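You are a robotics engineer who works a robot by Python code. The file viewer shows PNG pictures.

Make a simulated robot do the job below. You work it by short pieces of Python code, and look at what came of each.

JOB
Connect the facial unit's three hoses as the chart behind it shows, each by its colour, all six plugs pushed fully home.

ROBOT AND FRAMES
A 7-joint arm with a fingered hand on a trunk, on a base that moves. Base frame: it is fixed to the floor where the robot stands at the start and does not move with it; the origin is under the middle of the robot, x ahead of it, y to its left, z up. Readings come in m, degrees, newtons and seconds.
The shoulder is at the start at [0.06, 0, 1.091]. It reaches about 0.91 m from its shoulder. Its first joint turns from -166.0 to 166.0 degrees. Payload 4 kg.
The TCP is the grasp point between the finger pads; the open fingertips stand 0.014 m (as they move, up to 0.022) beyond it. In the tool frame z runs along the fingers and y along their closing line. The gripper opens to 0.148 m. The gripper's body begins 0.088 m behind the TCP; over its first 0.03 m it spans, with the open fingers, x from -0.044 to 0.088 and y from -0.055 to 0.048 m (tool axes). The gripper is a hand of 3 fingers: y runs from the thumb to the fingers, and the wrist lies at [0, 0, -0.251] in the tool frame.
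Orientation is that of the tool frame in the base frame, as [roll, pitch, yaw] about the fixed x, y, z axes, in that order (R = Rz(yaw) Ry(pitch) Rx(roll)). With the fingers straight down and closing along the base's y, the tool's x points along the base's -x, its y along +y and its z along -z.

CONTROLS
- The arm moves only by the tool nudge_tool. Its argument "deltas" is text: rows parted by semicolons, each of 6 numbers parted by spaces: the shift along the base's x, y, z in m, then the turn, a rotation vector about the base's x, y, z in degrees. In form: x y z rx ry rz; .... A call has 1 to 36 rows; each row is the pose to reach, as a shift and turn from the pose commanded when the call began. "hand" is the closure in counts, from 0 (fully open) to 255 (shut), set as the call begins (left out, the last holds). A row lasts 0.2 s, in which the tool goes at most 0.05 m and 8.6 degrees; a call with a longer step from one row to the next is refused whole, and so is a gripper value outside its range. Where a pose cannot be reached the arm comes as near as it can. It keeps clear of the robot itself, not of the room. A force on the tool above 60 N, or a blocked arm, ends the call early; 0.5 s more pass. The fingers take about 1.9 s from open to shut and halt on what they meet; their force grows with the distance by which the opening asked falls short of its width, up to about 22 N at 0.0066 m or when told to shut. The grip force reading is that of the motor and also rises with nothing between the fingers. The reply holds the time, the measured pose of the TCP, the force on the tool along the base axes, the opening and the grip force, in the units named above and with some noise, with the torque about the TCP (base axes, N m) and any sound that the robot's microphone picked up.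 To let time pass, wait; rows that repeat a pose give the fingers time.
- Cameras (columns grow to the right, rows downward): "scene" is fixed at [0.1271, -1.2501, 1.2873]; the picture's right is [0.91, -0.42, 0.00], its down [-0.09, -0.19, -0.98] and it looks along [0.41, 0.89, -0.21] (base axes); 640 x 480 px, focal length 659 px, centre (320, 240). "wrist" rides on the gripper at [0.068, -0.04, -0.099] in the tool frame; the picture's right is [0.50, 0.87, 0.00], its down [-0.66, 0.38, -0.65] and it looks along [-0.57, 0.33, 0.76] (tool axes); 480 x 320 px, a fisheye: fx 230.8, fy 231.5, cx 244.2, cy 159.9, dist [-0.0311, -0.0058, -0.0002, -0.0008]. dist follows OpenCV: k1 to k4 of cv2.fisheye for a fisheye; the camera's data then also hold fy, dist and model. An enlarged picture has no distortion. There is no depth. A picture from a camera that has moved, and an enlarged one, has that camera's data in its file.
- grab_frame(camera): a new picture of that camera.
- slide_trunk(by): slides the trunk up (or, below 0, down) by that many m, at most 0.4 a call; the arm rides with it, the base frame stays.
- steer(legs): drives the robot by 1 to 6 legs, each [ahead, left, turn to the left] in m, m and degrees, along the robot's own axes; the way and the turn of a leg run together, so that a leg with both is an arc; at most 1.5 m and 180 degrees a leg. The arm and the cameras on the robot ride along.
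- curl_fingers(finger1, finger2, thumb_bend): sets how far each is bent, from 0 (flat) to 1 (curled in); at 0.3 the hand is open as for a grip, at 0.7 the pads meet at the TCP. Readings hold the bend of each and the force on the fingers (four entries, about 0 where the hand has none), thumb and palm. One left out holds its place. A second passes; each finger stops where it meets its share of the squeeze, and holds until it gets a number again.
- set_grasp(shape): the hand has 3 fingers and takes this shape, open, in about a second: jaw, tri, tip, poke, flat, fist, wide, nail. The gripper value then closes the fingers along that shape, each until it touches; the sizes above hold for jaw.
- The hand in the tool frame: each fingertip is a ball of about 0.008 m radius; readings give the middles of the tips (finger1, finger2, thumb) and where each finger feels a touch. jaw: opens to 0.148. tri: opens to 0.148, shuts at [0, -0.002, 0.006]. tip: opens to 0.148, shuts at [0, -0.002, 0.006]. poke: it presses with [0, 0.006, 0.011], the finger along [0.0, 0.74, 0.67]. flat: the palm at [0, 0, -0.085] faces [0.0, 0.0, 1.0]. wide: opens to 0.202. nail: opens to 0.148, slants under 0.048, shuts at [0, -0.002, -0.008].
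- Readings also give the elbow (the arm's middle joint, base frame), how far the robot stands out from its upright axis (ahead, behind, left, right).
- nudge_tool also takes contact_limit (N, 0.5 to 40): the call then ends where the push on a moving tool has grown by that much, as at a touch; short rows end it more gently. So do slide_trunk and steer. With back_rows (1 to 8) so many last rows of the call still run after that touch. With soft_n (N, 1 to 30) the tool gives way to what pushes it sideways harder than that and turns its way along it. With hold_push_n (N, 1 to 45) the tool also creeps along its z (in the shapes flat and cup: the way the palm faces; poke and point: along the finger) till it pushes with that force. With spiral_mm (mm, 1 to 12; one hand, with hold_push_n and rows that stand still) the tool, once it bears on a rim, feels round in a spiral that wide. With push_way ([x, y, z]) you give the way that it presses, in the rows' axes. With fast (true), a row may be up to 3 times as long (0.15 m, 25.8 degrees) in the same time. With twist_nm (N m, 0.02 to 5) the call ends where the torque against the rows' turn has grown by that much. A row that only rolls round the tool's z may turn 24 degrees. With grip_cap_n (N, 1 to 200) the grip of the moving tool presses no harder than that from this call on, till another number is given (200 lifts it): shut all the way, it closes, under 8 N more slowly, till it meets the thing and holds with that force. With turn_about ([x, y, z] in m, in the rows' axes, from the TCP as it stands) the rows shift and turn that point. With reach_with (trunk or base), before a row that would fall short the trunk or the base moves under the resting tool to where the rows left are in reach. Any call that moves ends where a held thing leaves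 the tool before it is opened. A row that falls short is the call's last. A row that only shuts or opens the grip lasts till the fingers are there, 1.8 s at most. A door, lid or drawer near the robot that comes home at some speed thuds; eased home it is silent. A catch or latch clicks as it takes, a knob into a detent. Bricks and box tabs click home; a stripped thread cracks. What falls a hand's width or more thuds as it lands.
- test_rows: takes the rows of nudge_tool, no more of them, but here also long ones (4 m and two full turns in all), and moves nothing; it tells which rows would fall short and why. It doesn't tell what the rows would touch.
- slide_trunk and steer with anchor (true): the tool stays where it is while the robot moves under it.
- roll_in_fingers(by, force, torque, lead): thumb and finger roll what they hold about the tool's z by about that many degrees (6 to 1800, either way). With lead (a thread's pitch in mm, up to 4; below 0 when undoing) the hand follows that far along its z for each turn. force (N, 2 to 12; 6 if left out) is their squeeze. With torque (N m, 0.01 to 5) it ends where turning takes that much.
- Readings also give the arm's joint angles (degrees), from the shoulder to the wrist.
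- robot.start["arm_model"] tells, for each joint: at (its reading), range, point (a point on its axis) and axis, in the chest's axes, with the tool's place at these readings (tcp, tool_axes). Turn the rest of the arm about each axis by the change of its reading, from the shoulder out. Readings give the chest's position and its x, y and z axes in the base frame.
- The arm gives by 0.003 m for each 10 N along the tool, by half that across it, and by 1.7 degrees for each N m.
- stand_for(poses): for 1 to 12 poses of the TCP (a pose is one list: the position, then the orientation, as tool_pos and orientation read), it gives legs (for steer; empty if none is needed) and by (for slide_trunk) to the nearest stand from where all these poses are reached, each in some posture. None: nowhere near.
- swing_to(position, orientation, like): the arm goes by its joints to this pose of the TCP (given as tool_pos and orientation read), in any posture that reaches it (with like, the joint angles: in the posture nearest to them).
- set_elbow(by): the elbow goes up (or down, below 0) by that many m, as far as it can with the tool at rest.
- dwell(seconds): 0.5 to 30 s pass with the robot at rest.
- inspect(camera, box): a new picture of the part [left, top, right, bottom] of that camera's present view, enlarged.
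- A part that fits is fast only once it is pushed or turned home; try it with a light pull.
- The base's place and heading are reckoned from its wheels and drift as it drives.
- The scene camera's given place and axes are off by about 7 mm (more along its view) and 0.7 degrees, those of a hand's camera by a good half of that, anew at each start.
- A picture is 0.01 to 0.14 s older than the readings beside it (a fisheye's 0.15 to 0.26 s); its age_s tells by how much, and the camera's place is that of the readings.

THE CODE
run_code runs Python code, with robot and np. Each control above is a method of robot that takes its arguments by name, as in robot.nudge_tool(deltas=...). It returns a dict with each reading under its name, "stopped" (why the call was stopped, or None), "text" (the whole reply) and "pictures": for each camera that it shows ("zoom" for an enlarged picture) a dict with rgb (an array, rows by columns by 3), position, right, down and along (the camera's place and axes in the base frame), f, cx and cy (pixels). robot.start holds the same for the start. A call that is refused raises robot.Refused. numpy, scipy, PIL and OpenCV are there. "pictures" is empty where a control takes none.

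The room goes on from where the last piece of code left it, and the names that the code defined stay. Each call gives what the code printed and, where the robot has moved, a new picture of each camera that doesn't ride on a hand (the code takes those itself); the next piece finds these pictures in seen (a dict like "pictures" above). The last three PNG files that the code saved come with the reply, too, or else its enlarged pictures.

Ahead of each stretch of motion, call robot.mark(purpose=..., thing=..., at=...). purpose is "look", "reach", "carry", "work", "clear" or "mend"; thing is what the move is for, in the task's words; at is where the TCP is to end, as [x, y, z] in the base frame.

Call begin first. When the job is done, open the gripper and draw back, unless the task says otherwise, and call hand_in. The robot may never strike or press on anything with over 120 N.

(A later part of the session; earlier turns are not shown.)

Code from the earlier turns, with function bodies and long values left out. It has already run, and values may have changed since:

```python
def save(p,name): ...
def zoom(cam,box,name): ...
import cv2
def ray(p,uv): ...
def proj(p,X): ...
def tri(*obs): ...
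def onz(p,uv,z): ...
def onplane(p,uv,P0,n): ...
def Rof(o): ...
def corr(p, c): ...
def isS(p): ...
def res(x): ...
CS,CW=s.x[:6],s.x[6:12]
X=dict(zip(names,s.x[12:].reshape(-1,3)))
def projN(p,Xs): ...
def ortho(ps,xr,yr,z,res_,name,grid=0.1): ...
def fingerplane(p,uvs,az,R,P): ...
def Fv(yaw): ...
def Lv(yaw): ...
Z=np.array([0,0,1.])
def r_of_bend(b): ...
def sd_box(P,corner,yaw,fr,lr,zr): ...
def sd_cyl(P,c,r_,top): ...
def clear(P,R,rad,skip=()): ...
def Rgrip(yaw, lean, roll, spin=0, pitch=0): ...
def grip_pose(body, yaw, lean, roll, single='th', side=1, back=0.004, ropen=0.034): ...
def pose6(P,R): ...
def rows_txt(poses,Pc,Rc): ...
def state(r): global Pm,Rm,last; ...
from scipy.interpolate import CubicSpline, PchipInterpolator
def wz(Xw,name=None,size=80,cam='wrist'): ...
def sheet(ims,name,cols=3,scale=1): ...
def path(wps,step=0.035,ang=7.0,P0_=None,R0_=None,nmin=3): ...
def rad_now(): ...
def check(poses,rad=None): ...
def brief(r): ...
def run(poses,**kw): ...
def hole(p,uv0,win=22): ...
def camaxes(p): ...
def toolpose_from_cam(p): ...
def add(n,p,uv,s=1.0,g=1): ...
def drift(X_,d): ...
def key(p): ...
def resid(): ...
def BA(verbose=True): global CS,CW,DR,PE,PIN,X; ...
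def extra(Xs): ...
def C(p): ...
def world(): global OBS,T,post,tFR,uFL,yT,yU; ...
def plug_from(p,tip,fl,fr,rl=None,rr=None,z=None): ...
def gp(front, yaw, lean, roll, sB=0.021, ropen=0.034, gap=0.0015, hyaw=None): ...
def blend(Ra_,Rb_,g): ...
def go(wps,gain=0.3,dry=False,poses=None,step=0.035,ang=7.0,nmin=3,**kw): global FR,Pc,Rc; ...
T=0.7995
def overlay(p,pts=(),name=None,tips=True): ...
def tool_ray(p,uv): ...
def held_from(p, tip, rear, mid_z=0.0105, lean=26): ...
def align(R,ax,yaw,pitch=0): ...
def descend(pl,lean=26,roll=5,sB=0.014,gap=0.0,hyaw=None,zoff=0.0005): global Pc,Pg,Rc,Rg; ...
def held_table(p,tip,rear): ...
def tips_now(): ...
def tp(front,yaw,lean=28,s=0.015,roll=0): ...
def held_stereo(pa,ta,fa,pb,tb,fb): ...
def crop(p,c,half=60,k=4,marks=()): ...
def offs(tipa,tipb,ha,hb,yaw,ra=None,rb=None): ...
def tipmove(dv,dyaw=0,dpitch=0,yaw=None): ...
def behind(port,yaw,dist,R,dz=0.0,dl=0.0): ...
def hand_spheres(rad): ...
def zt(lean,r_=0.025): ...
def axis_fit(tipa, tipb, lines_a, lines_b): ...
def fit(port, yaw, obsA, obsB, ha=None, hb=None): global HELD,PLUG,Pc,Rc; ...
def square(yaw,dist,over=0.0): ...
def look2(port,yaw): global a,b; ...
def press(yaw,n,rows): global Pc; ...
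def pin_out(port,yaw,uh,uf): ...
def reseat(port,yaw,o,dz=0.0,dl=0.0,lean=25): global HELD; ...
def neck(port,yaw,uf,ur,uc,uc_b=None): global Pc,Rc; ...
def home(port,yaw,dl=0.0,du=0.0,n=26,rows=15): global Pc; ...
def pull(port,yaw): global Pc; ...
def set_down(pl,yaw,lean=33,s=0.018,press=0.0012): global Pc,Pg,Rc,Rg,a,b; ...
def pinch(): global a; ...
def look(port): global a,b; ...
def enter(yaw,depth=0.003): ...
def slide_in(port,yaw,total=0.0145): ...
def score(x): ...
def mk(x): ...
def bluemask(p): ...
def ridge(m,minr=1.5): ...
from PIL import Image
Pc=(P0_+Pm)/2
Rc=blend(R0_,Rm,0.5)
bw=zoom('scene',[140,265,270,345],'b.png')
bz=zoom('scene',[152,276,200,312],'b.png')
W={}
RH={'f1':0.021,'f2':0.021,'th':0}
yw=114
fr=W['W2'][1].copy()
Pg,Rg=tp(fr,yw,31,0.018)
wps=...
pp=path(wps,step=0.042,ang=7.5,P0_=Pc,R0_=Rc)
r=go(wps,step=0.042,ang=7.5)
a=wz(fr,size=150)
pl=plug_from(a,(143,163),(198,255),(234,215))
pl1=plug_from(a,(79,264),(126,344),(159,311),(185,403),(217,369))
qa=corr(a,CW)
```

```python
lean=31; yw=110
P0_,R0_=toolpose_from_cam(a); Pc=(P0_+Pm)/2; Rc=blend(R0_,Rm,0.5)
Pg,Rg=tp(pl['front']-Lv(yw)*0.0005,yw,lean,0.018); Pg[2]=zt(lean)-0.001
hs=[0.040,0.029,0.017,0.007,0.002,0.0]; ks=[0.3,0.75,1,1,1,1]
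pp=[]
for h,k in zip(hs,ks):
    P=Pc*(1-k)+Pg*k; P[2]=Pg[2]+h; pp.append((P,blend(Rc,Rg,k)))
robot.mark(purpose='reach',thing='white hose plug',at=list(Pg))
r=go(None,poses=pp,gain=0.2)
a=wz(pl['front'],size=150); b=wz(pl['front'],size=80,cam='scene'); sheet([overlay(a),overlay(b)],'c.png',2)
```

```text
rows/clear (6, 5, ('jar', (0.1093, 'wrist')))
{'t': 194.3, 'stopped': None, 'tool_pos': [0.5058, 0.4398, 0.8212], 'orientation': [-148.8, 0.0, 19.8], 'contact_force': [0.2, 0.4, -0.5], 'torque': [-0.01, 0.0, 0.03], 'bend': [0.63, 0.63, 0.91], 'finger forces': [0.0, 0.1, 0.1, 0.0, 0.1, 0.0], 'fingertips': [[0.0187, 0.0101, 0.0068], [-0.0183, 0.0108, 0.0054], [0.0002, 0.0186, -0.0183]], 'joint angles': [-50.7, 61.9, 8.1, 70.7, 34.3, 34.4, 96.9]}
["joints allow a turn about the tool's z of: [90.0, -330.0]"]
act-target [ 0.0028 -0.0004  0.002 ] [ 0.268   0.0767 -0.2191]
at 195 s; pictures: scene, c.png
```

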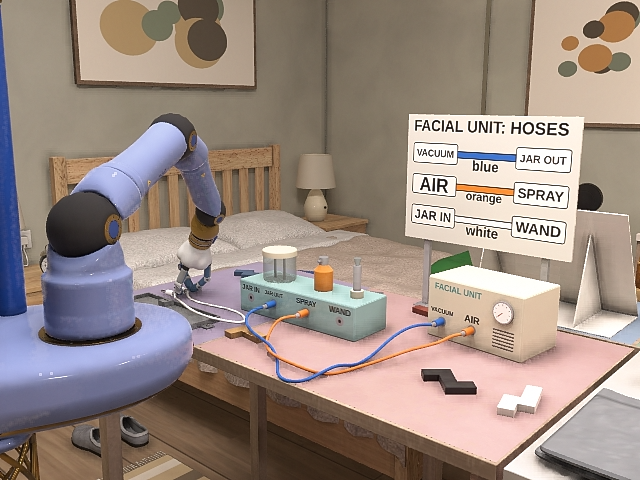

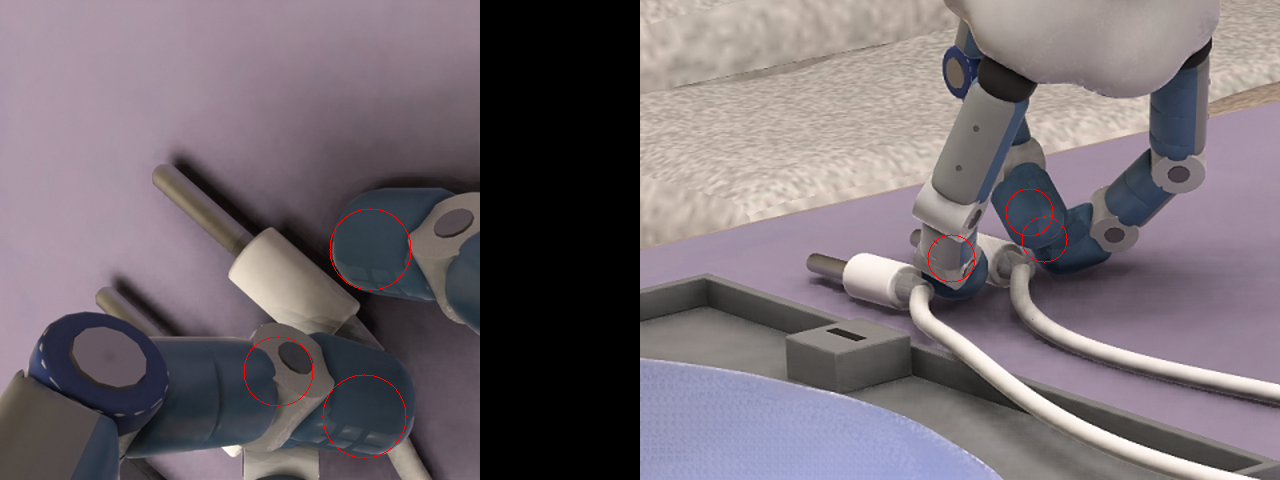

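```python
pl_=plug_from(a,(155,168),(229,277),(272,227),None,(360,309)); print(pl_)
P0_,R0_=toolpose_from_cam(a); Pa=(P0_+Pm)/2
Pg2,_=tp(pl_['front'],yw,lean,0.018); d=Pg2-Pa; d[2]=-0.0035; print(d)
r=go(None,poses=[(Pc+d*np.array([1,1,0.3]),Rc),(Pc+d,Rc)],gain=0.0)
a=wz(pl['front'],size=150); b=wz(pl['front'],size=80,cam='scene'); sheet([overlay(a),overlay(b)],'c.png',2)
```

```text
{'front': array([0.5002, 0.4529, 0.8075]), 'tip': array([0.4902, 0.4808, 0.8075]), 'yaw': np.float64(109.71590989564582), 'w': np.float64(0.01730812594270406), 'pin': np.float64(0.02959773224867943)}
[-0.0019 -0.0002 -0.0035]
rows/clear (2, 1, ('jar', (0.1085, 'wrist')))
{'t': 195.5, 'stopped': None, 'tool_pos': [0.5033, 0.4386, 0.8198], 'orientation': [-148.7, -0.1, 19.7], 'contact_force': [0.4, 0.3, 2.4], 'torque': [-0.03, -0.01, 0.01], 'bend': [0.63, 0.64, 0.89], 'finger forces': [0.8, 1.5, 0.0, 0.0, 0.0, 0.0], 'fingertips': [[0.0187, 0.0101, 0.0068], [-0.0178, 0.0091, 0.0058], [-0.0004, 0.0199, -0.018]], 'joint angles': [-50.6, 61.9, 8.3, 71.4, 34.5, 33.7, 96.5]}
['touch: [[0.0152, 0.0129, 0.0149], [-0.0144, 0.0128, 0.0149], -]', "joints allow a turn about the tool's z of: [90.0, -330.0]"]
act-target [ 0.0012 -0.0013  0.0027] [ 0.2789  0.037  -0.2682]
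at 195 s; pictures: scene, c.png
```

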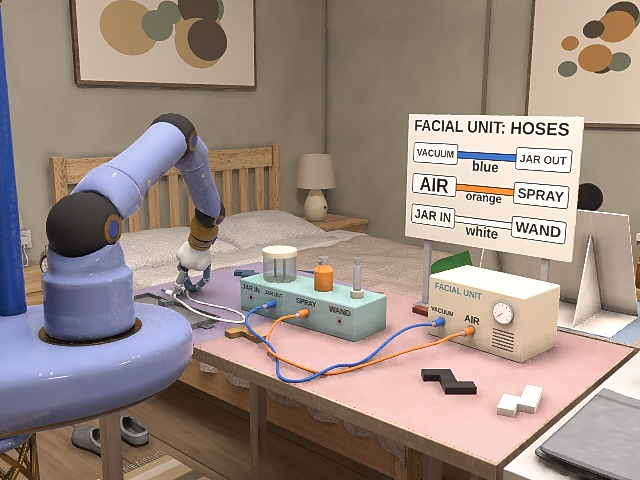

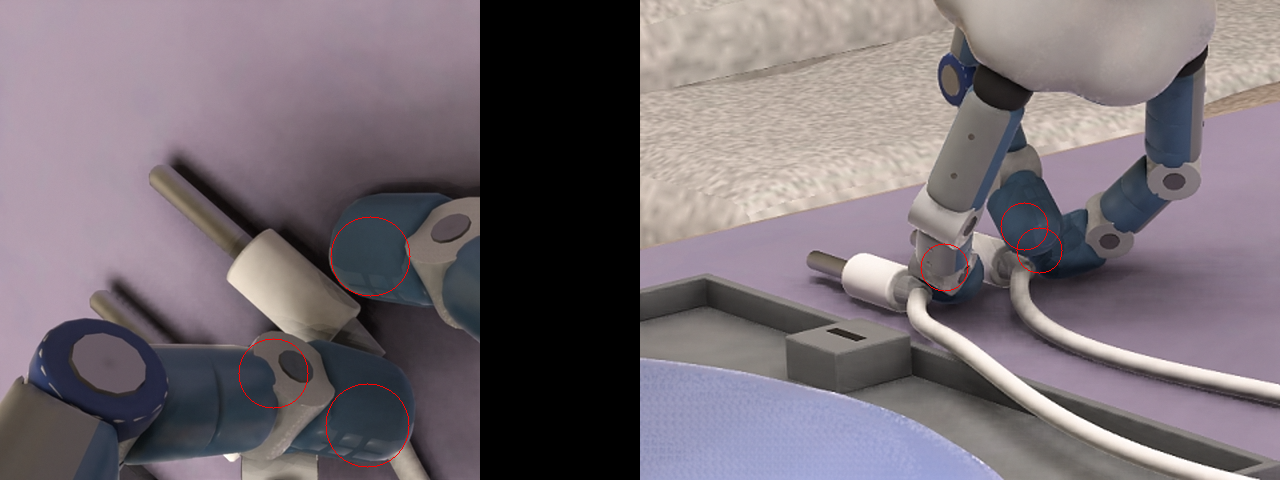

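```python
for v in (0.668,0.70):
    r=robot.curl_fingers(finger1=v,finger2=v); state(r); brief(r)
ft=np.array(last['fingertips']); ff=last['finger forces']
if min(ff[:2])>3 and abs(ft[0,0]+ft[1,0])<0.005:
    r=robot.curl_fingers(finger1=0.75,finger2=0.75); state(r); brief(r)
a=wz(pl['front'],size=150); b=wz(pl['front'],size=80,cam='scene'); sheet([crop(a,(260,260),120,3),overlay(b)],'c.png',2)
```

```text
{'t': 196.8, 'stopped': None, 'tool_pos': [0.503, 0.4385, 0.8198], 'orientation': [-148.7, -0.1, 19.8], 'contact_force': [-0.7, 0.1, 2.2], 'torque': [-0.02, 0.0, 0.0], 'bend': [0.65, 0.66, 0.9], 'finger forces': [1.9, 2.1, 0.0, 0.0, 0.1, 0.0], 'fingertips': [[0.0144, 0.0095, 0.0046], [-0.0138, 0.0125, 0.0046], [-0.0004, 0.0199, -0.018]], 'joint angles': [-50.6, 61.9, 8.3, 71.4, 34.5, 33.7, 96.5]}
['mean force: [0.26, -0.34, 2.81]', 'touch: [[0.0104, 0.0129, 0.0084], [-0.0069, 0.0126, 0.0088], -]']
{'t': 198.1, 'stopped': None, 'tool_pos': [0.5034, 0.4384, 0.8193], 'orientation': [-148.7, -0.1, 19.8], 'contact_force': [0.1, 0.7, 1.8], 'torque': [-0.01, 0.01, 0.03], 'bend': [0.66, 0.66, 0.89], 'finger forces': [3.5, 2.8, 0.0, 0.0, 0.0, 0.0], 'fingertips': [[0.0138, 0.0058, 0.0062], [-0.0134, 0.006, 0.0067], [0.0005, 0.0201, -0.019]], 'joint angles': [-50.6, 62.0, 8.4, 71.4, 34.5, 33.7, 96.4]}
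['mean force: [-0.09, -0.27, 0.75]', 'touch: [[0.0086, 0.008, 0.0102], [-0.0074, 0.0062, 0.0076], -]']
at 198 s; pictures: scene, c.png
```

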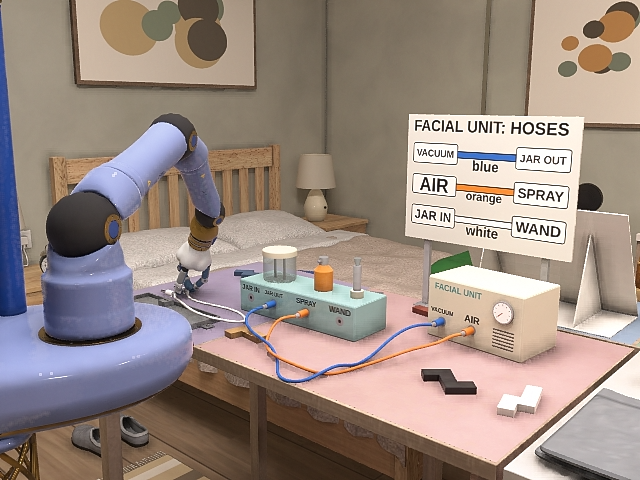

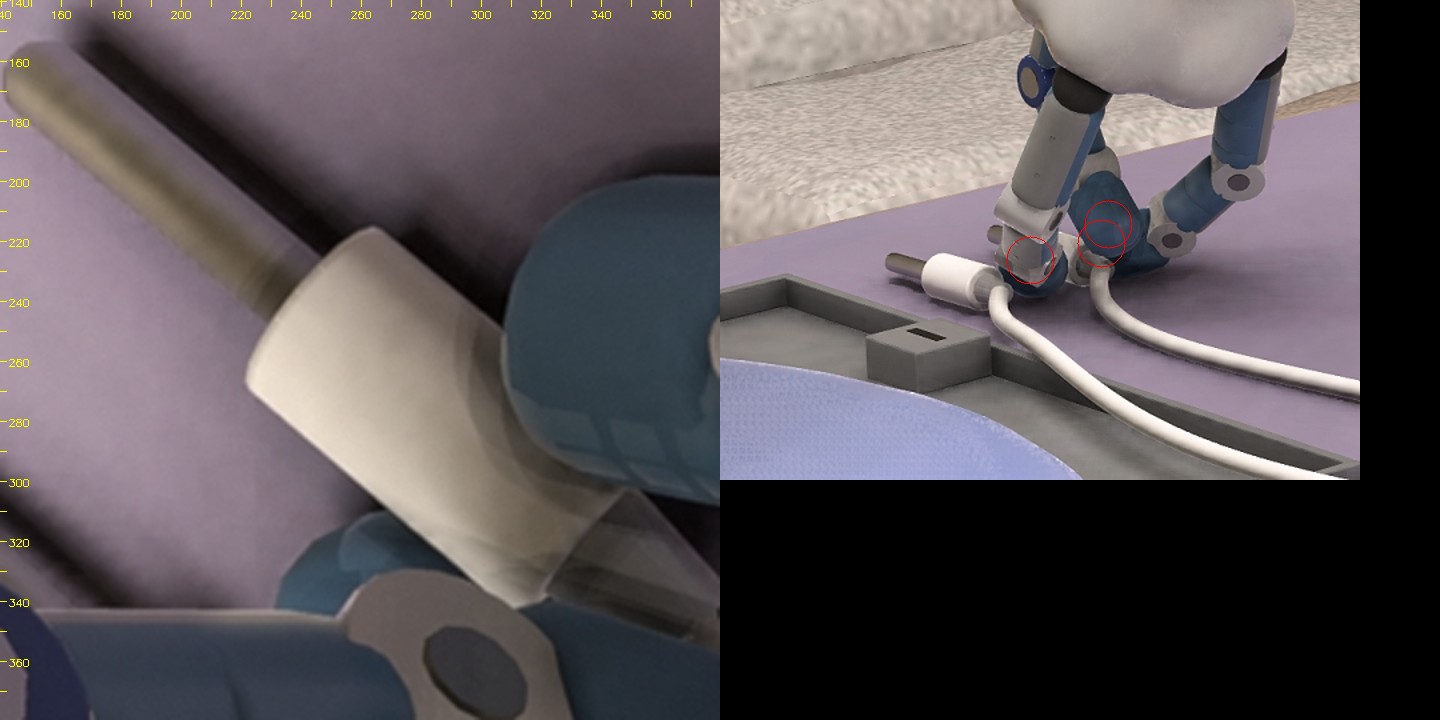

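```python
r=robot.curl_fingers(finger1=0.75,finger2=0.75); state(r); brief(r)
a=wz(pl['front'],size=150); b=wz(pl['front'],size=80,cam='scene'); sheet([crop(a,(250,250),130,3),overlay(b)],'c.png',2)
```

```text
{'t': 199.0, 'stopped': None, 'tool_pos': [0.5043, 0.4376, 0.8186], 'orientation': [-148.8, 0.0, 19.7], 'contact_force': [0.1, -0.4, 0.5], 'torque': [-0.02, 0.0, -0.04], 'bend': [0.67, 0.68, 0.93], 'finger forces': [7.3, 7.4, 0.0, 0.1, 0.0, 0.0], 'fingertips': [[0.0139, 0.0036, 0.0057], [-0.0111, 0.0028, 0.0062], [0.0002, 0.0189, -0.0177]], 'joint angles': [-50.6, 62.0, 8.3, 71.4, 34.5, 33.7, 96.5]}
['mean force: [-0.07, -0.14, 0.51]', 'touch: [[0.0081, 0.0036, 0.007], [-0.0064, 0.0031, 0.0058], -]']
at 199 s; pictures: scene, c.png
```

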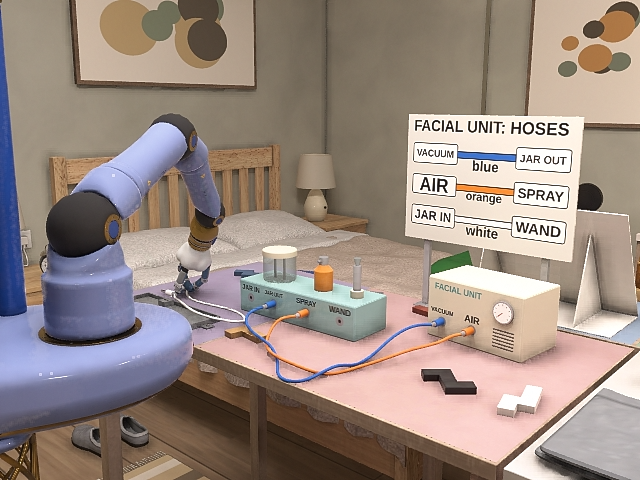

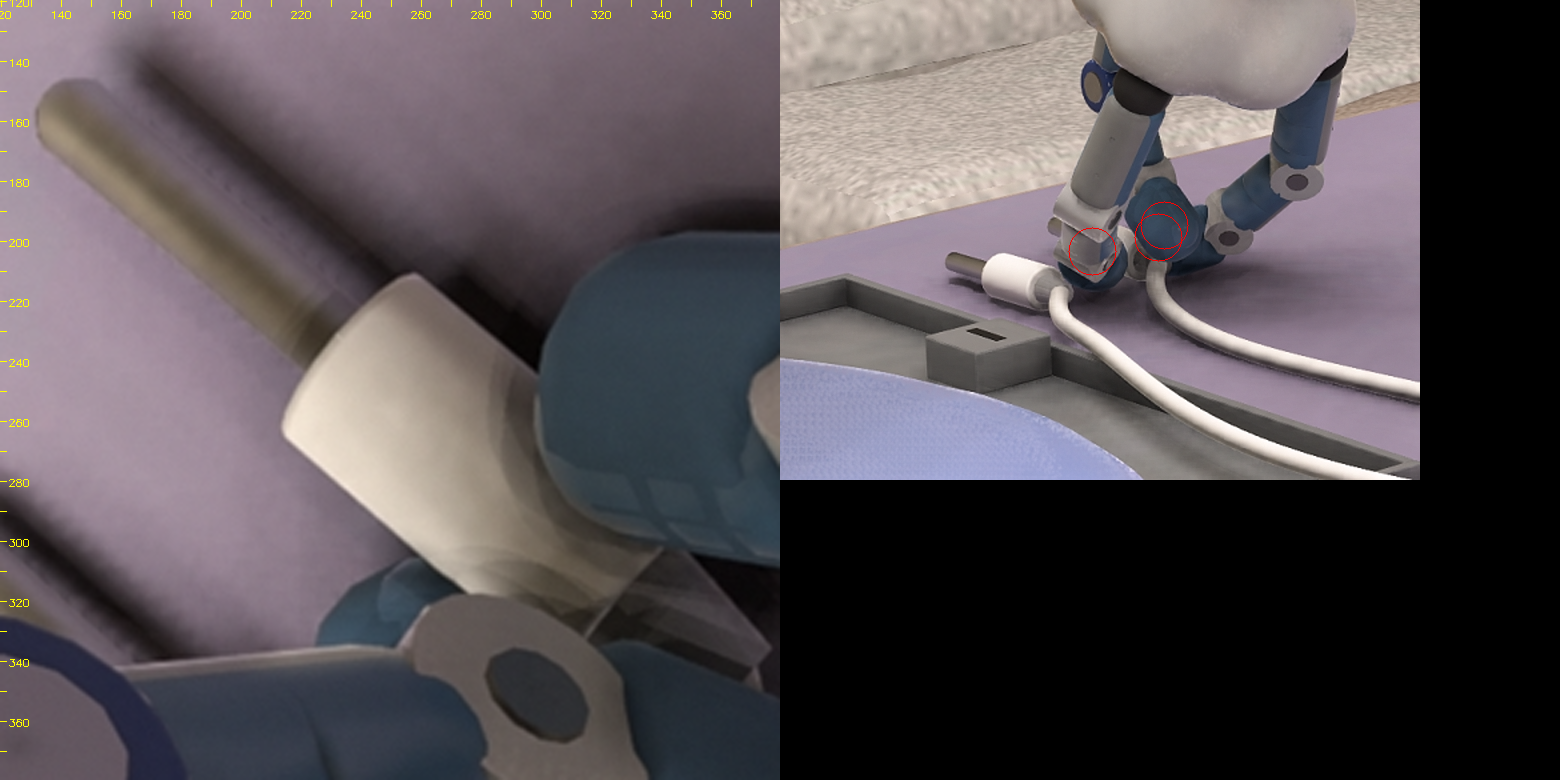

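```python
HELD=held_table(a,(136,151),(328,316))
tch=np.array(last['touch'][:2],float).mean(0); print('pinch s',(HELD[0]-tch)@HELD[1]-0.03)
TY=23.4; BT=np.array([Fv(TY),Lv(TY),Z]).T
def tuv(P): return (np.array(P)-Z*T)@BT
def fuv(w): return BT@np.array(w)+Z*T
q=C(bw)
wh=[((174,187),.008),((172,203),.010),((200,225),.018),((260,268),.023),((340,297),.023),((440,320),.012),((500,324),.005),((516,310),.003),((500,286),.003),((440,263),.003),((340,241),.003),((262,218),.003),((236,198),.005),((236,176),.008)]
WH=np.array([tuv(onz(q,uv,T+h)) for uv,h in wh]); print(WH.round(3)); print('len',np.linalg.norm(np.diff(WH,axis=0),axis=1).sum())
bo=zoom('scene',[215,285,375,405],'b.png')
```

```text
tip [-0.0003 -0.0384  0.0365] rear [0.0009 0.01   0.0071] len 0.05661866838776934
pinch s 0.021296318046396534
[[ 0.597  0.182  0.008]
 [ 0.575  0.153  0.01 ]
 [ 0.546  0.089  0.018]
 [ 0.514 -0.001  0.023]
 [ 0.512 -0.063  0.023]
 [ 0.543 -0.095  0.012]
 [ 0.572 -0.104  0.005]
 [ 0.595 -0.089  0.003]
 [ 0.613 -0.057  0.003]
 [ 0.617 -0.008  0.003]
 [ 0.606  0.057  0.003]
 [ 0.604  0.117  0.003]
 [ 0.613  0.15   0.005]
 [ 0.632  0.176  0.008]]
len 0.6476676797649402
at 199 s; pictures: b.png
```

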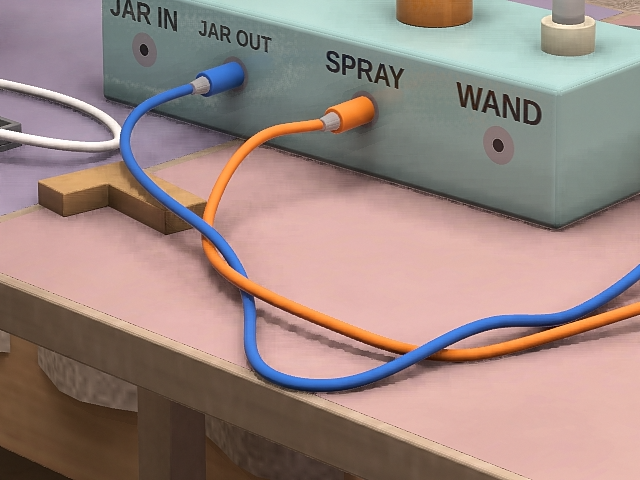

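```python
import time
from scipy.interpolate import CubicSpline
q=C(bo)
BL=np.array([tuv(onz(q,uv,T+h)) for uv,h in [((195,88),.039),((150,104),.036),((127,140),.028),((145,183),.021),((200,222),.02),((240,265),.010),((250,340),.003),((280,378),.003),((350,381),.003),((430,348),.009)]])
OR=np.array([tuv(onz(q,uv,T+h)) for uv,h in [((325,125),.039),((260,138),.032),((220,185),.018),((208,235),.006),((245,285),.012),((320,322),.004),((420,354),.003),((520,340),.003)]])
print(BL.round(3)); print(OR.round(3))
def resamp(P,n):
    s=np.r_[0,np.cumsum(np.linalg.norm(np.diff(P,axis=0),axis=1))]; f=CubicSpline(s,P); D=f(np.linspace(0,s[-1],600)); s2=np.r_[0,np.cumsum(np.linalg.norm(np.diff(D,axis=0),axis=1))]
    return np.array([np.interp(np.linspace(0,s2[-1],n),s2,D[:,k]) for k in range(3)]).T
BOX=[((0.43,-0.068,0),(0.535,-0.062,0.02)),((0.529,-0.068,0),(0.537,0.21,0.02)),((0.43,-0.068,0),(0.436,0.21,0.02)),((0.505,0.085,0),(0.535,0.115,0.03)),((0.644,-0.37,0),(0.76,-0.019,0.078)),((0.485,-0.17,0),(0.54,-0.145,0.016)),((0.51,-0.23,0),(0.535,-0.15,0.016)),((0.42,-1,-0.03),(1.2,1,0.0))]
BLO=np.array([b_[0] for b_ in BOX]); BHI=np.array([b_[1] for b_ in BOX])
def sim(x0,traj,Tt,EIw=3.2e-4,mu=0.8,extra=(),pin0=False,snaps=7):
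    n=len(x0); x=x0.copy(); v=np.zeros_like(x); l=np.linalg.norm(np.diff(x,axis=0),axis=1).mean(); dt=6e-4; g=9.81
    kb=EIw*g/l**4; ks=6e5; kc=4e5; m=np.ones(n); m[0]=8
    SP=np.vstack([resamp(BL,110),resamp(OR,90),[tuv(X['JAROUT'])-[s,0,0] for s in np.arange(0,0.04,0.004)],[tuv(X['SPRAY'])-[s,0,0] for s in np.arange(0,0.04,0.004)]]+list(extra))
    from scipy.spatial import cKDTree
    tr=cKDTree(SP); out=[]; N=int(Tt/dt); Fm=0
    Wm=np.zeros((3*(n-1)+1,n))
    for i in range(n-1):
        for k in range(3): Wm[3*i+k,i]=1-k/3; Wm[3*i+k,i+1]=k/3
    Wm[-1,-1]=1; idx=np.arange(len(Wm)); fe=[]
    for it in range(N+1):
        p=Wm@x
        if it%15==0:
            dd,jj=tr.query(p); near=np.where(dd<0.012)[0]; jn=jj[near]
            pr=np.array([ij for ij in cKDTree(p).query_pairs(0.011) if abs(ij[0]-ij[1])>6]).reshape(-1,2).astype(int)
        F=np.zeros_like(x); F[:,2]=-g*m
        d=np.diff(x,axis=0); L=np.linalg.norm(d,axis=1,keepdims=True); e=d/L; f=(ks*(L-l)+60*(np.diff(v,axis=0)*e).sum(1,keepdims=True))*e; F[:-1]+=f; F[1:]-=f
        c=x[:-2]-2*x[1:-1]+x[2:]; c=kb*(c+0.001*(v[:-2]-2*v[1:-1]+v[2:])); F[:-2]-=c; F[1:-1]+=2*c; F[2:]-=c
        Fp=np.zeros_like(p)
        cl=np.clip(p[:,None],BLO,BHI); dv=p[:,None]-cl; dn=np.linalg.norm(dv,axis=2,keepdims=True); Fp+=(np.maximum(0.003-dn,0)*dv/np.maximum(dn,1e-6)).sum(1)*kc/3
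        if len(near):
            dv=p[near]-SP[jn]; dn=np.linalg.norm(dv,axis=1,keepdims=True); Fp[near]+=np.maximum(0.0065-dn,0)*dv/dn*kc/3
        if len(pr):
            dv=p[pr[:,0]]-p[pr[:,1]]; dn=np.linalg.norm(dv,axis=1,keepdims=True); ff=np.maximum(0.007-dn,0)*dv/dn*kc/6; np.add.at(Fp,pr[:,0],ff); np.add.at(Fp,pr[:,1],-ff)
        Fc=Wm.T@Fp; v+=dt*((F+Fc)/m[:,None]-4*v)
        Nn=np.linalg.norm(Fc,axis=1,keepdims=True); nn=Fc/np.maximum(Nn,1e-9); vn=(v*nn).sum(1,keepdims=True)*nn; vt=v-vn; sp=np.linalg.norm(vt,axis=1,keepdims=True)
        v=vt*np.maximum(0,1-mu*Nn*dt/m[:,None]/np.maximum(sp,1e-9))+vn*np.where(Nn>0,0.9,1)
        tg=traj(min(1,it/(N*0.95))); v[-1]=(tg-x[-1])/dt
        if pin0: v[0]=0
        x=x+dt*v; fe.append(F[-1]*l/g)
        if it%(N//snaps)==0: out.append(x.copy())
    fe=np.array(fe); fe=fe[:len(fe)//200*200].reshape(-1,200,3).mean(1)
    return out,np.linalg.norm(fe,axis=1).max()
def mk(pts):
    pts=np.array(pts,float); s=np.r_[0,np.cumsum(np.linalg.norm(np.diff(pts,axis=0),axis=1))]; f=PchipInterpolator(s/s[-1],pts); return lambda t:f(t)
def draw(out):
    im=np.full((330,560,3),235,np.uint8); px=lambda p:(int((0.27-p[1])*800),int((0.77-p[0])*800))
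    for lo,hi in BOX: cv2.rectangle(im,px(lo),px(hi),(120,120,120),1)
    for Cc,col in ((BL,(0,0,255)),(OR,(255,140,0))): cv2.polylines(im,[np.array([px(p) for p in resamp(Cc,50)])],False,col,2)
    ims=[]
    for x in out:
        i2=im.copy()
        for i in range(len(x)-1):
            h=np.clip(x[i,2]/0.05,0,1); cv2.line(i2,px(x[i]),px(x[i+1]),(int(255*h),0,0) if x[i,2]>-0.001 else (0,160,0),3)
        ims.append(i2)
    return ims
x0=resamp(WH,37); x0[:,2]=np.maximum(x0[:,2],0.003)
s0=list(x0[-1])
cands={'direct':[s0,(0.62,0.15,0.045),(0.56,0.02,0.062),(0.53,-0.15,0.065),(0.54,-0.29,0.06),(0.572,-0.33,0.039)],
'detour':[s0,(0.67,0.17,0.035),(0.68,0.11,0.055),(0.565,0.02,0.062),(0.53,-0.15,0.065),(0.54,-0.29,0.06),(0.572,-0.33,0.039)],
'high':[s0,(0.63,0.16,0.07),(0.59,0.03,0.115),(0.55,-0.15,0.10),(0.55,-0.29,0.06),(0.572,-0.33,0.039)]}
t0=time.time(); ims=[]
for k,pts in cands.items():
    out,Fm=sim(x0,mk(pts),5.0,snaps=6); print(k,Fm,time.time()-t0); ims.append(draw(out[1:]))
sheet([ims[j][i] for i in range(6) for j in range(3)],'c.png',3,scale=0.7)
```

```text
[[ 0.611 -0.137  0.039]
 [ 0.579 -0.133  0.036]
 [ 0.544 -0.153  0.028]
 [ 0.517 -0.198  0.021]
 [ 0.498 -0.26   0.02 ]
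 [ 0.488 -0.299  0.01 ]
 [ 0.437 -0.359  0.003]
 [ 0.416 -0.4    0.003]
 [ 0.435 -0.425  0.003]
 [ 0.477 -0.436  0.009]]
[[ 0.613 -0.237  0.039]
 [ 0.588 -0.212  0.032]
 [ 0.548 -0.223  0.018]
 [ 0.514 -0.249  0.006]
 [ 0.468 -0.324  0.012]
 [ 0.474 -0.369  0.004]
 [ 0.479 -0.428  0.003]
 [ 0.524 -0.451  0.003]]
direct 0.42399874501508383 5.794912338256836
detour 0.2989507019917744 11.398684740066528
high 0.2979789988479802 16.028878688812256
at 199 s; pictures: c.png
```

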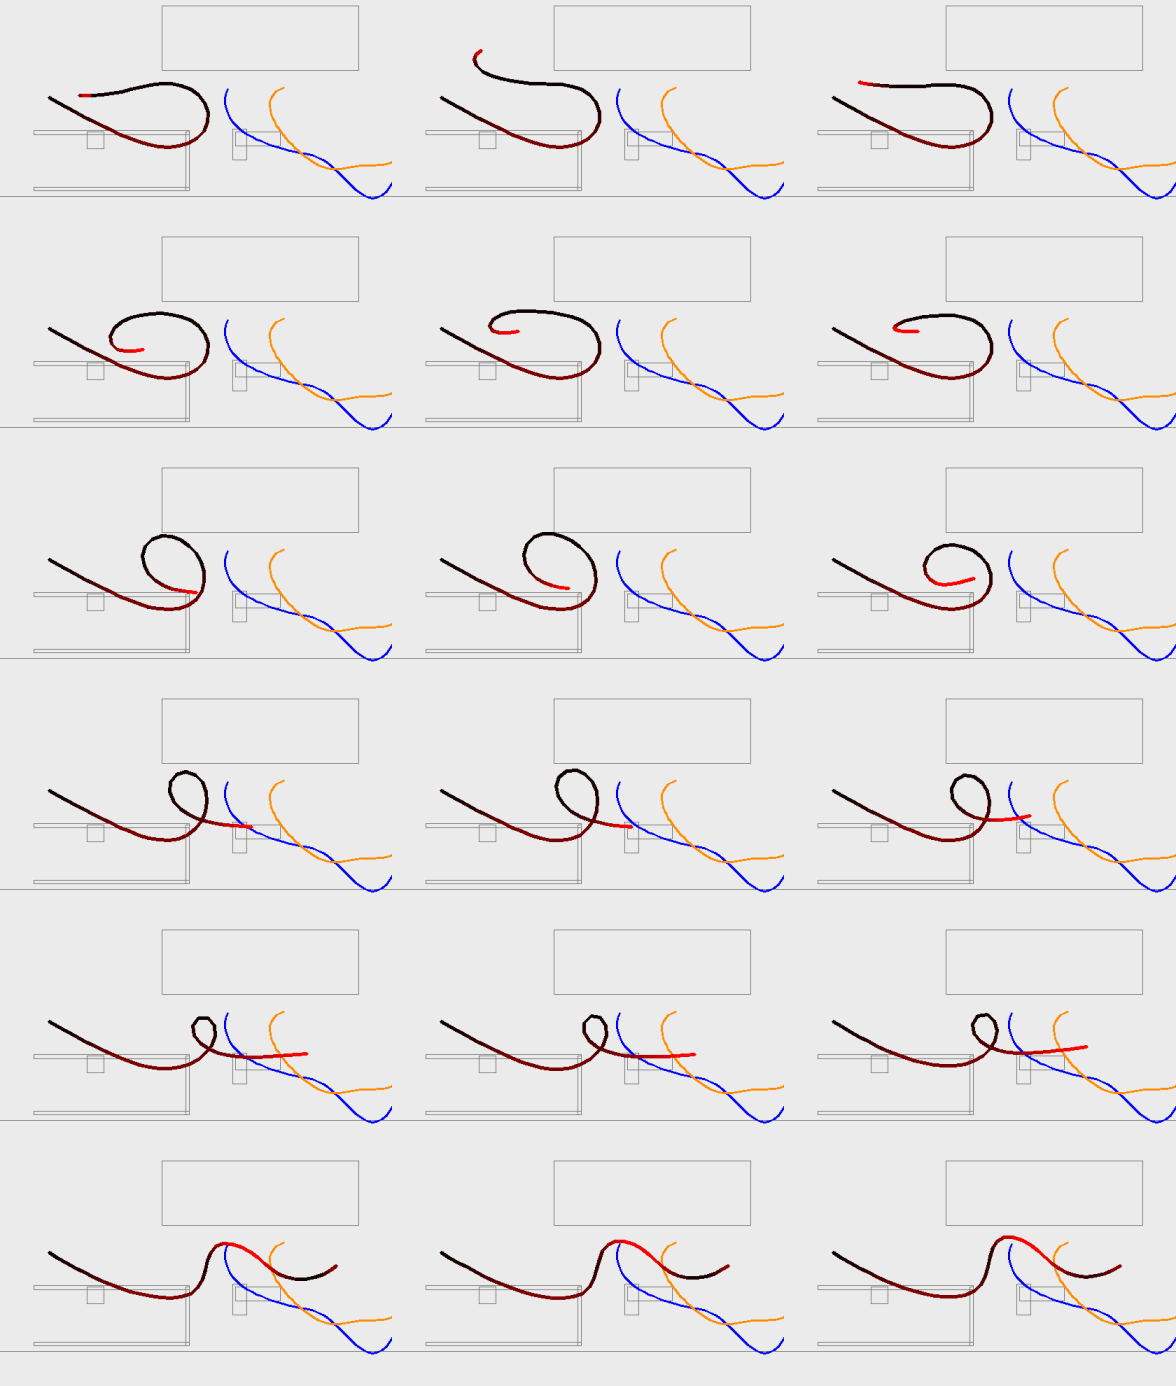

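```python
P0_,R0_=toolpose_from_cam(a); Pc=(P0_+Pm)/2; Rc=blend(R0_,Rm,0.5)
PT=np.array([0,0.004,0.0065])
def at(u,v,h,hd,lean=31):
    R=Rgrip(TY+hd,lean,0,90); return fuv((u,v,h))-R@PT,R
print(tuv(Pc+Rc@PT))
wps=[at(0.645,0.19,0.028,80),at(0.645,0.125,0.052,42),at(0.58,0.03,0.060,8)]
pp=path(wps,step=0.02,ang=5.5,P0_=Pc,R0_=Rc)
print([ (list(clear(P,R,rad_now()).items())[0]) for P,R in pp[::2]])
print(robot.test_rows(deltas=rows_txt(pp,Pc,Rc))['text'])
```

```text
[0.6372 0.2011 0.0114]
[('jar', (0.108, 'wrist')), ('teal', (0.1129, 'palm')), ('teal', (0.0999, 'palm')), ('teal', (0.0886, 'palm')), ('teal', (0.0757, 'f1_0')), ('teal', (0.0594, 'f1_1')), ('teal', (0.0504, 'f1_1')), ('teal', (0.0544, 'f1_2')), ('teal', (0.0494, 'pin'))]
every row is in reach
fingertips at the last pose, as now bent (base frame): [[0.527, 0.247, 0.86], [0.514, 0.27, 0.86], [0.498, 0.246, 0.873]]
at 199 s; pictures: scene
```

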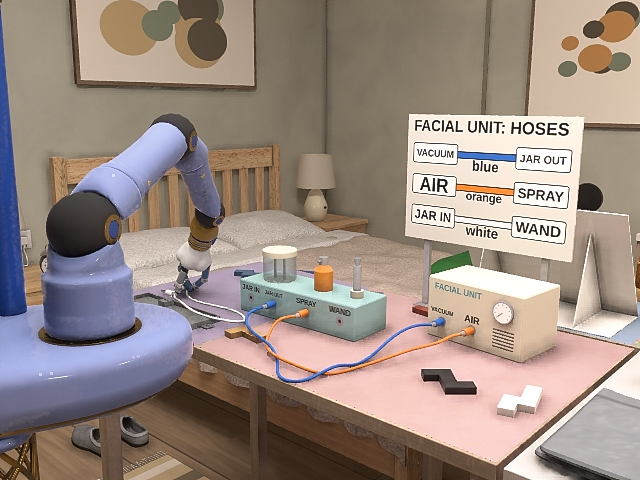

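```python
Rw=align(Rgrip(yT,31,0,90),HELD[1],yT); Pw=X['WAND']-Fv(yT)*0.016-Rw@HELD[0]
robot.mark(purpose='carry',thing='white hose plug to WAND',at=list(Pw))
r=go(None,poses=pp)
a=wz(Pc+Rc@HELD[0]-Rc@HELD[1]*0.03,size=170); b=zoom('scene',[150,255,310,375],'b.png'); sheet([a,b],'c.png',2)
```

```text
rows/clear (17, 16, ('teal', (0.0494, 'pin')))
{'t': 202.9, 'stopped': None, 'tool_pos': [0.5209, 0.2595, 0.8684], 'orientation': [-149.0, 0.2, -58.4], 'contact_force': [-0.5, -0.2, -0.5], 'torque': [0.01, -0.02, 0.0], 'bend': [0.67, 0.68, 0.92], 'finger forces': [7.5, 7.9, 0.0, 0.0, 0.0, 0.0], 'fingertips': [[0.0134, 0.0039, 0.0059], [-0.0121, 0.0014, 0.006], [0.0002, 0.0189, -0.0177]], 'joint angles': [-84.4, 37.7, -27.5, 119.2, 65.7, -0.4, 148.3]}
['touch: [[0.0083, 0.0053, 0.0063], [-0.0066, 0.0031, 0.0069], -]', "joints allow a turn about the tool's z of: [120.0, -360.0]"]
act-target [0.0008 0.0007 0.0016] [0.1587 0.0724 0.1578]
at 203 s; pictures: scene, b.png, c.png
```

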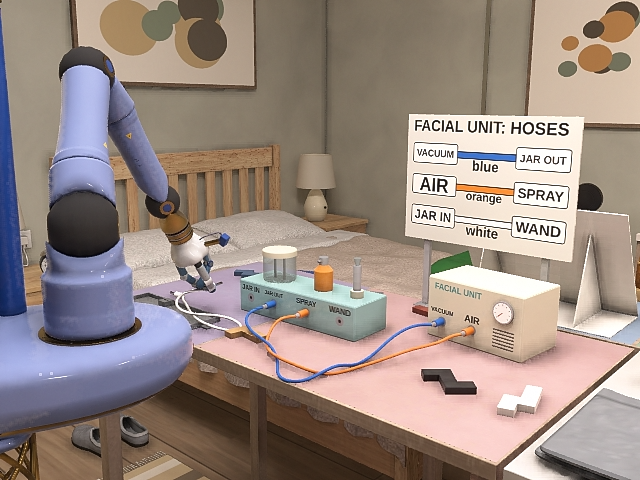

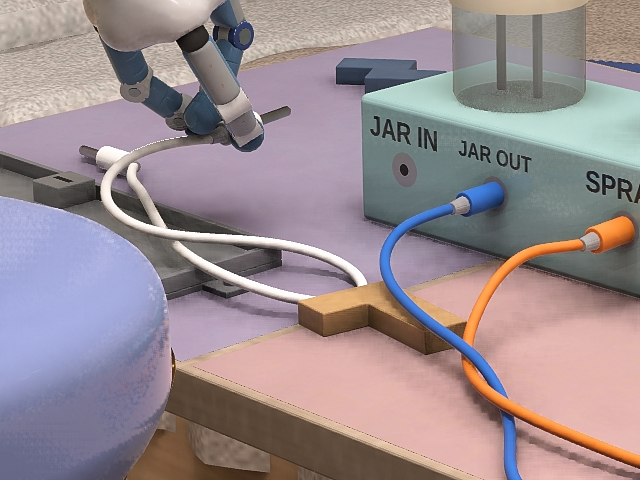

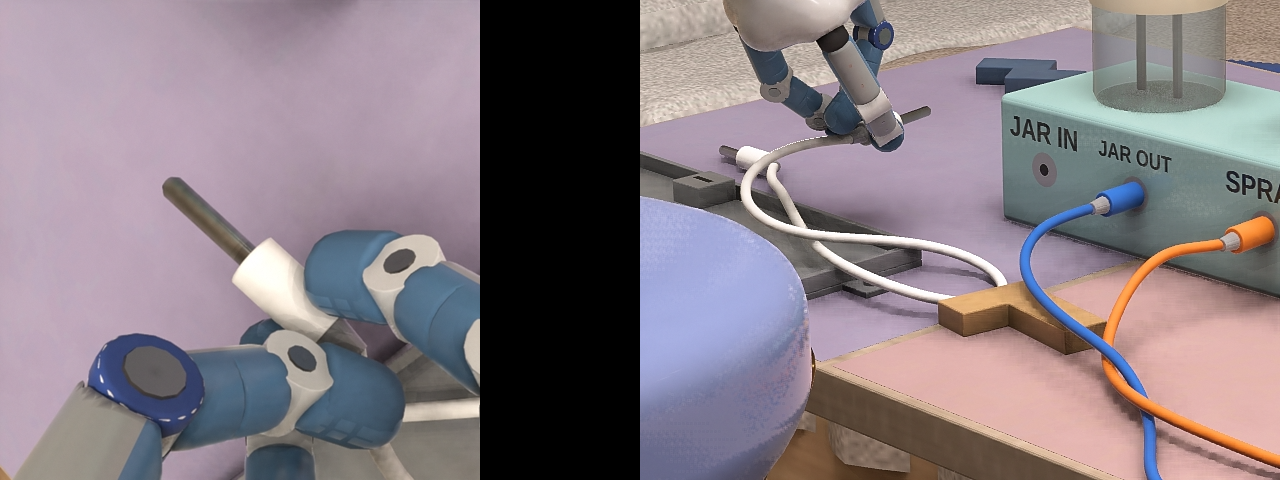

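```python
wps=[at(0.565,-0.06,0.068,3),at(0.56,-0.17,0.068,2)]
r=go(wps,step=0.02)
a=wz(Pc+Rc@HELD[0]-Rc@HELD[1]*0.03,size=170); b=zoom('scene',[150,255,310,375],'b.png'); sheet([a,b],'c.png',2)
Image.fromarray(FR['rgb']).resize((1200,800),Image.LANCZOS).save('w.png')
```

```text
rows/clear (13, 2, ('teal', (0.0187, 'pin')))
{'t': 205.9, 'stopped': None, 'tool_pos': [0.5808, 0.0666, 0.8747], 'orientation': [-148.9, -0.1, -64.7], 'contact_force': [0.3, 0.0, -0.7], 'torque': [0.01, 0.01, -0.03], 'bend': [0.66, 0.71, 0.91], 'finger forces': [7.7, 8.0, 0.0, 0.1, 0.0, 0.0], 'fingertips': [[0.0132, 0.0092, 0.0071], [-0.0088, -0.0021, 0.0046], [0.0002, 0.0189, -0.0177]], 'joint angles': [-22.9, 25.2, 12.8, 139.5, 31.7, -17.9, 154.4]}
['touch: [[0.0079, 0.0058, 0.0083], [-0.005, 0.0011, 0.0062], -]', "joints allow a turn about the tool's z of: [100.0, -360.0]"]
act-target [-0.0011 -0.0001 -0.0004] [-0.0007 -0.1419 -0.0816]
at 206 s; pictures: scene, b.png, c.png, w.png
```

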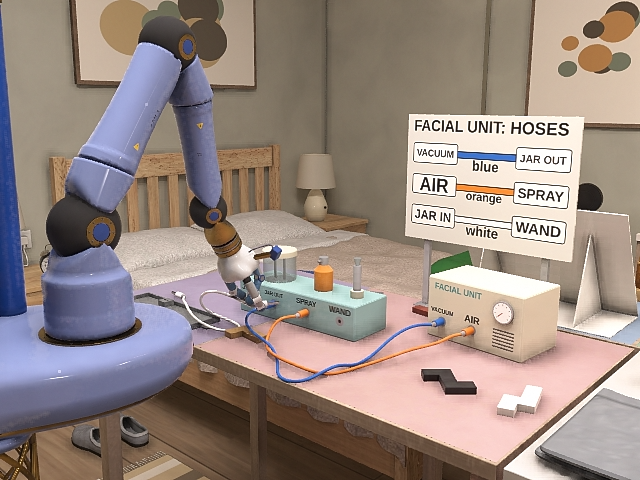

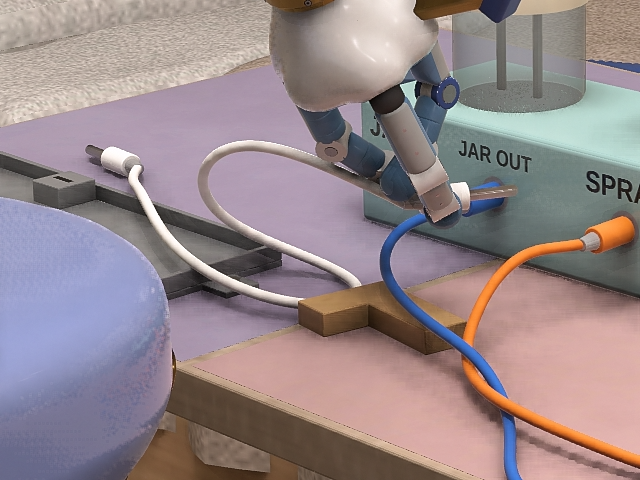

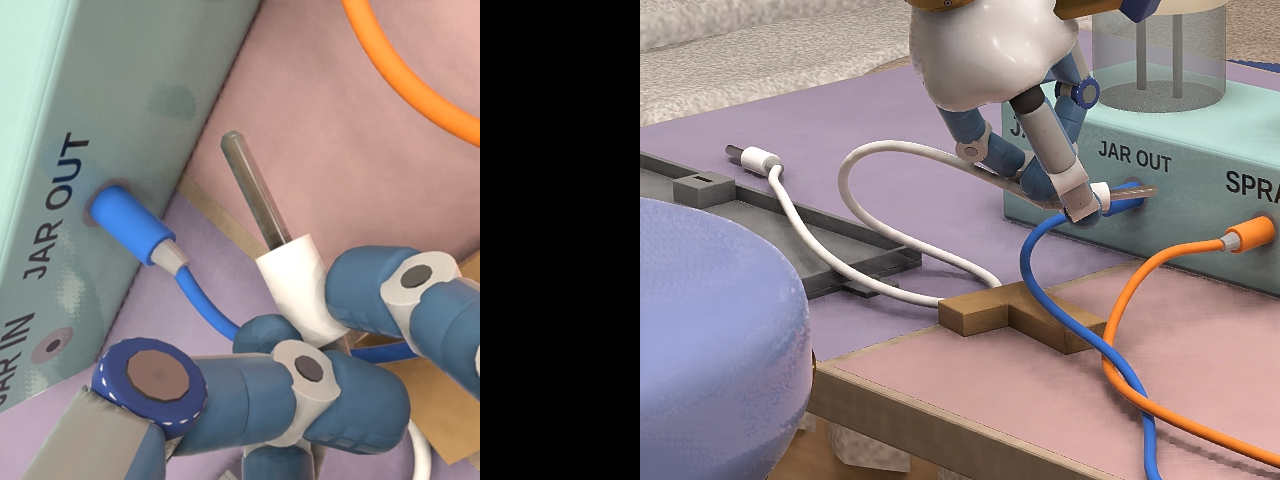

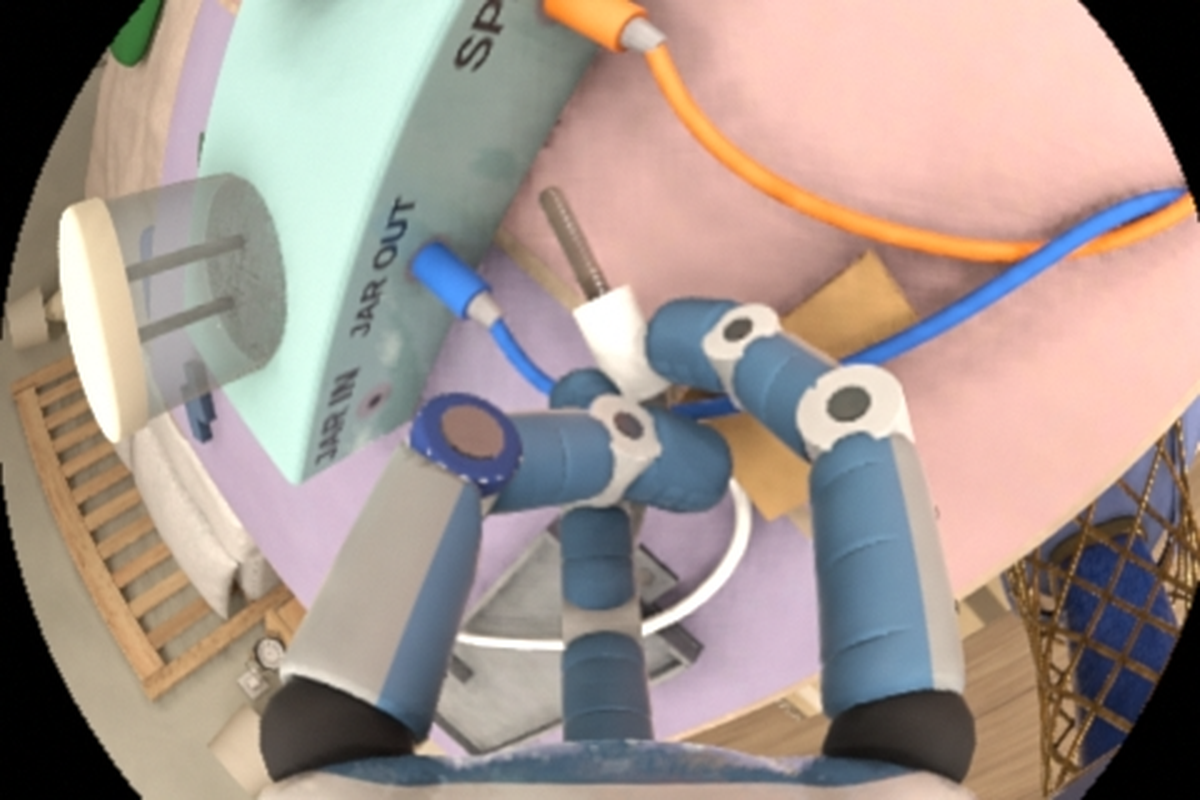

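```python
mid=Pc+Rc@PT
a=wz(mid+Fv(yT)*0.012,size=130); b=wz(mid,size=80,cam='scene'); sheet([crop(a,(240,220),150,2),crop(b,(330,250),150,2)],'c.png',2); sheet([a,b],'d.png',2)
```

```text
at 206 s; pictures: c.png, d.png
```

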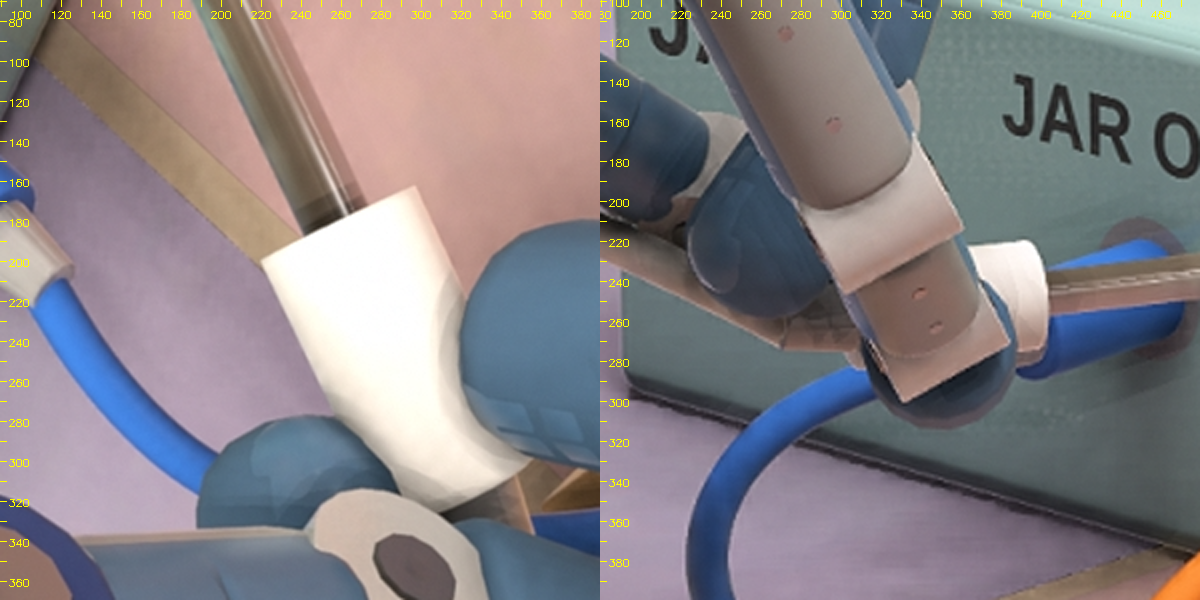

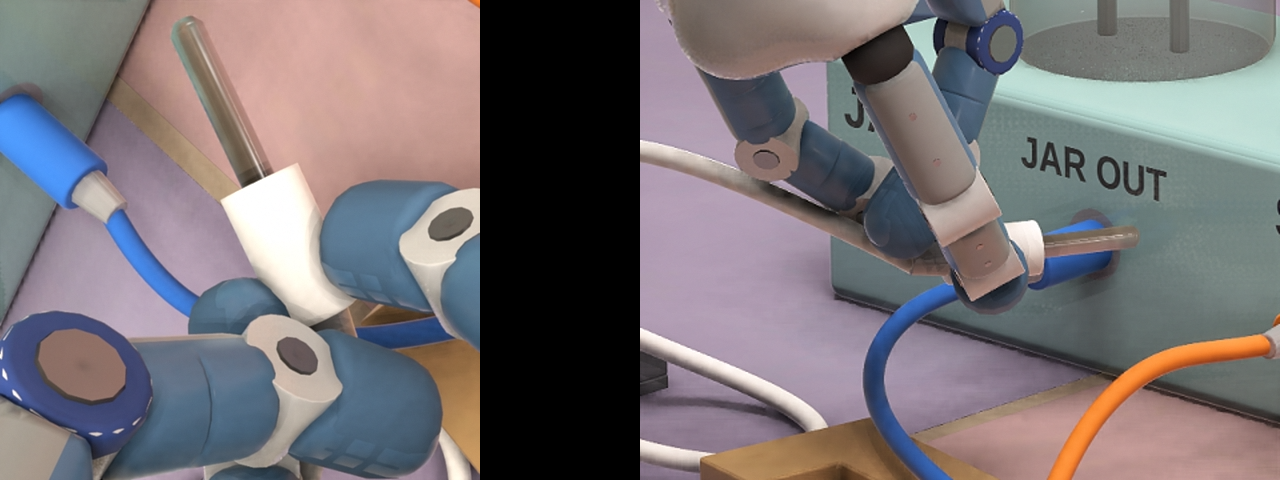

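```python
qa=corr(a,CW); qb=C(b)
t_,e=tri((qa,(188,32)),(qb,(487,236))); f_,e2=tri((qa,(259,181)),(qb,(394,248))); print(t_,e,f_,e2)
ax=(t_-f_)/np.linalg.norm(t_-f_); print('len',np.linalg.norm(t_-f_),'yaw',np.degrees(np.arctan2(ax[1],ax[0])),'pitch',np.degrees(np.arcsin(ax[2])))
P0_,R0_=toolpose_from_cam(a)
for t in last['touch'][:2]:
    w=P0_+R0_@np.array(t)-f_; print('touch along',w@ax,'off',w-ax*(w@ax))
print(tuv(f_))
ww=robot.inspect(camera='wrist',box=[100,150,400,320])['pictures']['zoom']; save(ww,'w.png')
```

```text
[0.6291 0.065  0.8621] [0.0001, 0.0001] [0.6017 0.0655 0.8619] [0.0005, 0.0005]
len 0.027433217156951226 yaw -1.1889050181095178 pitch 0.38551126153970683
touch along -0.01868083091118022 off [-0.0002 -0.0073  0.0029]
touch along -0.021787602057076222 off [0.0001 0.0056 0.0071]
[ 0.5782 -0.1788  0.0624]
at 206 s; pictures: w.png
```

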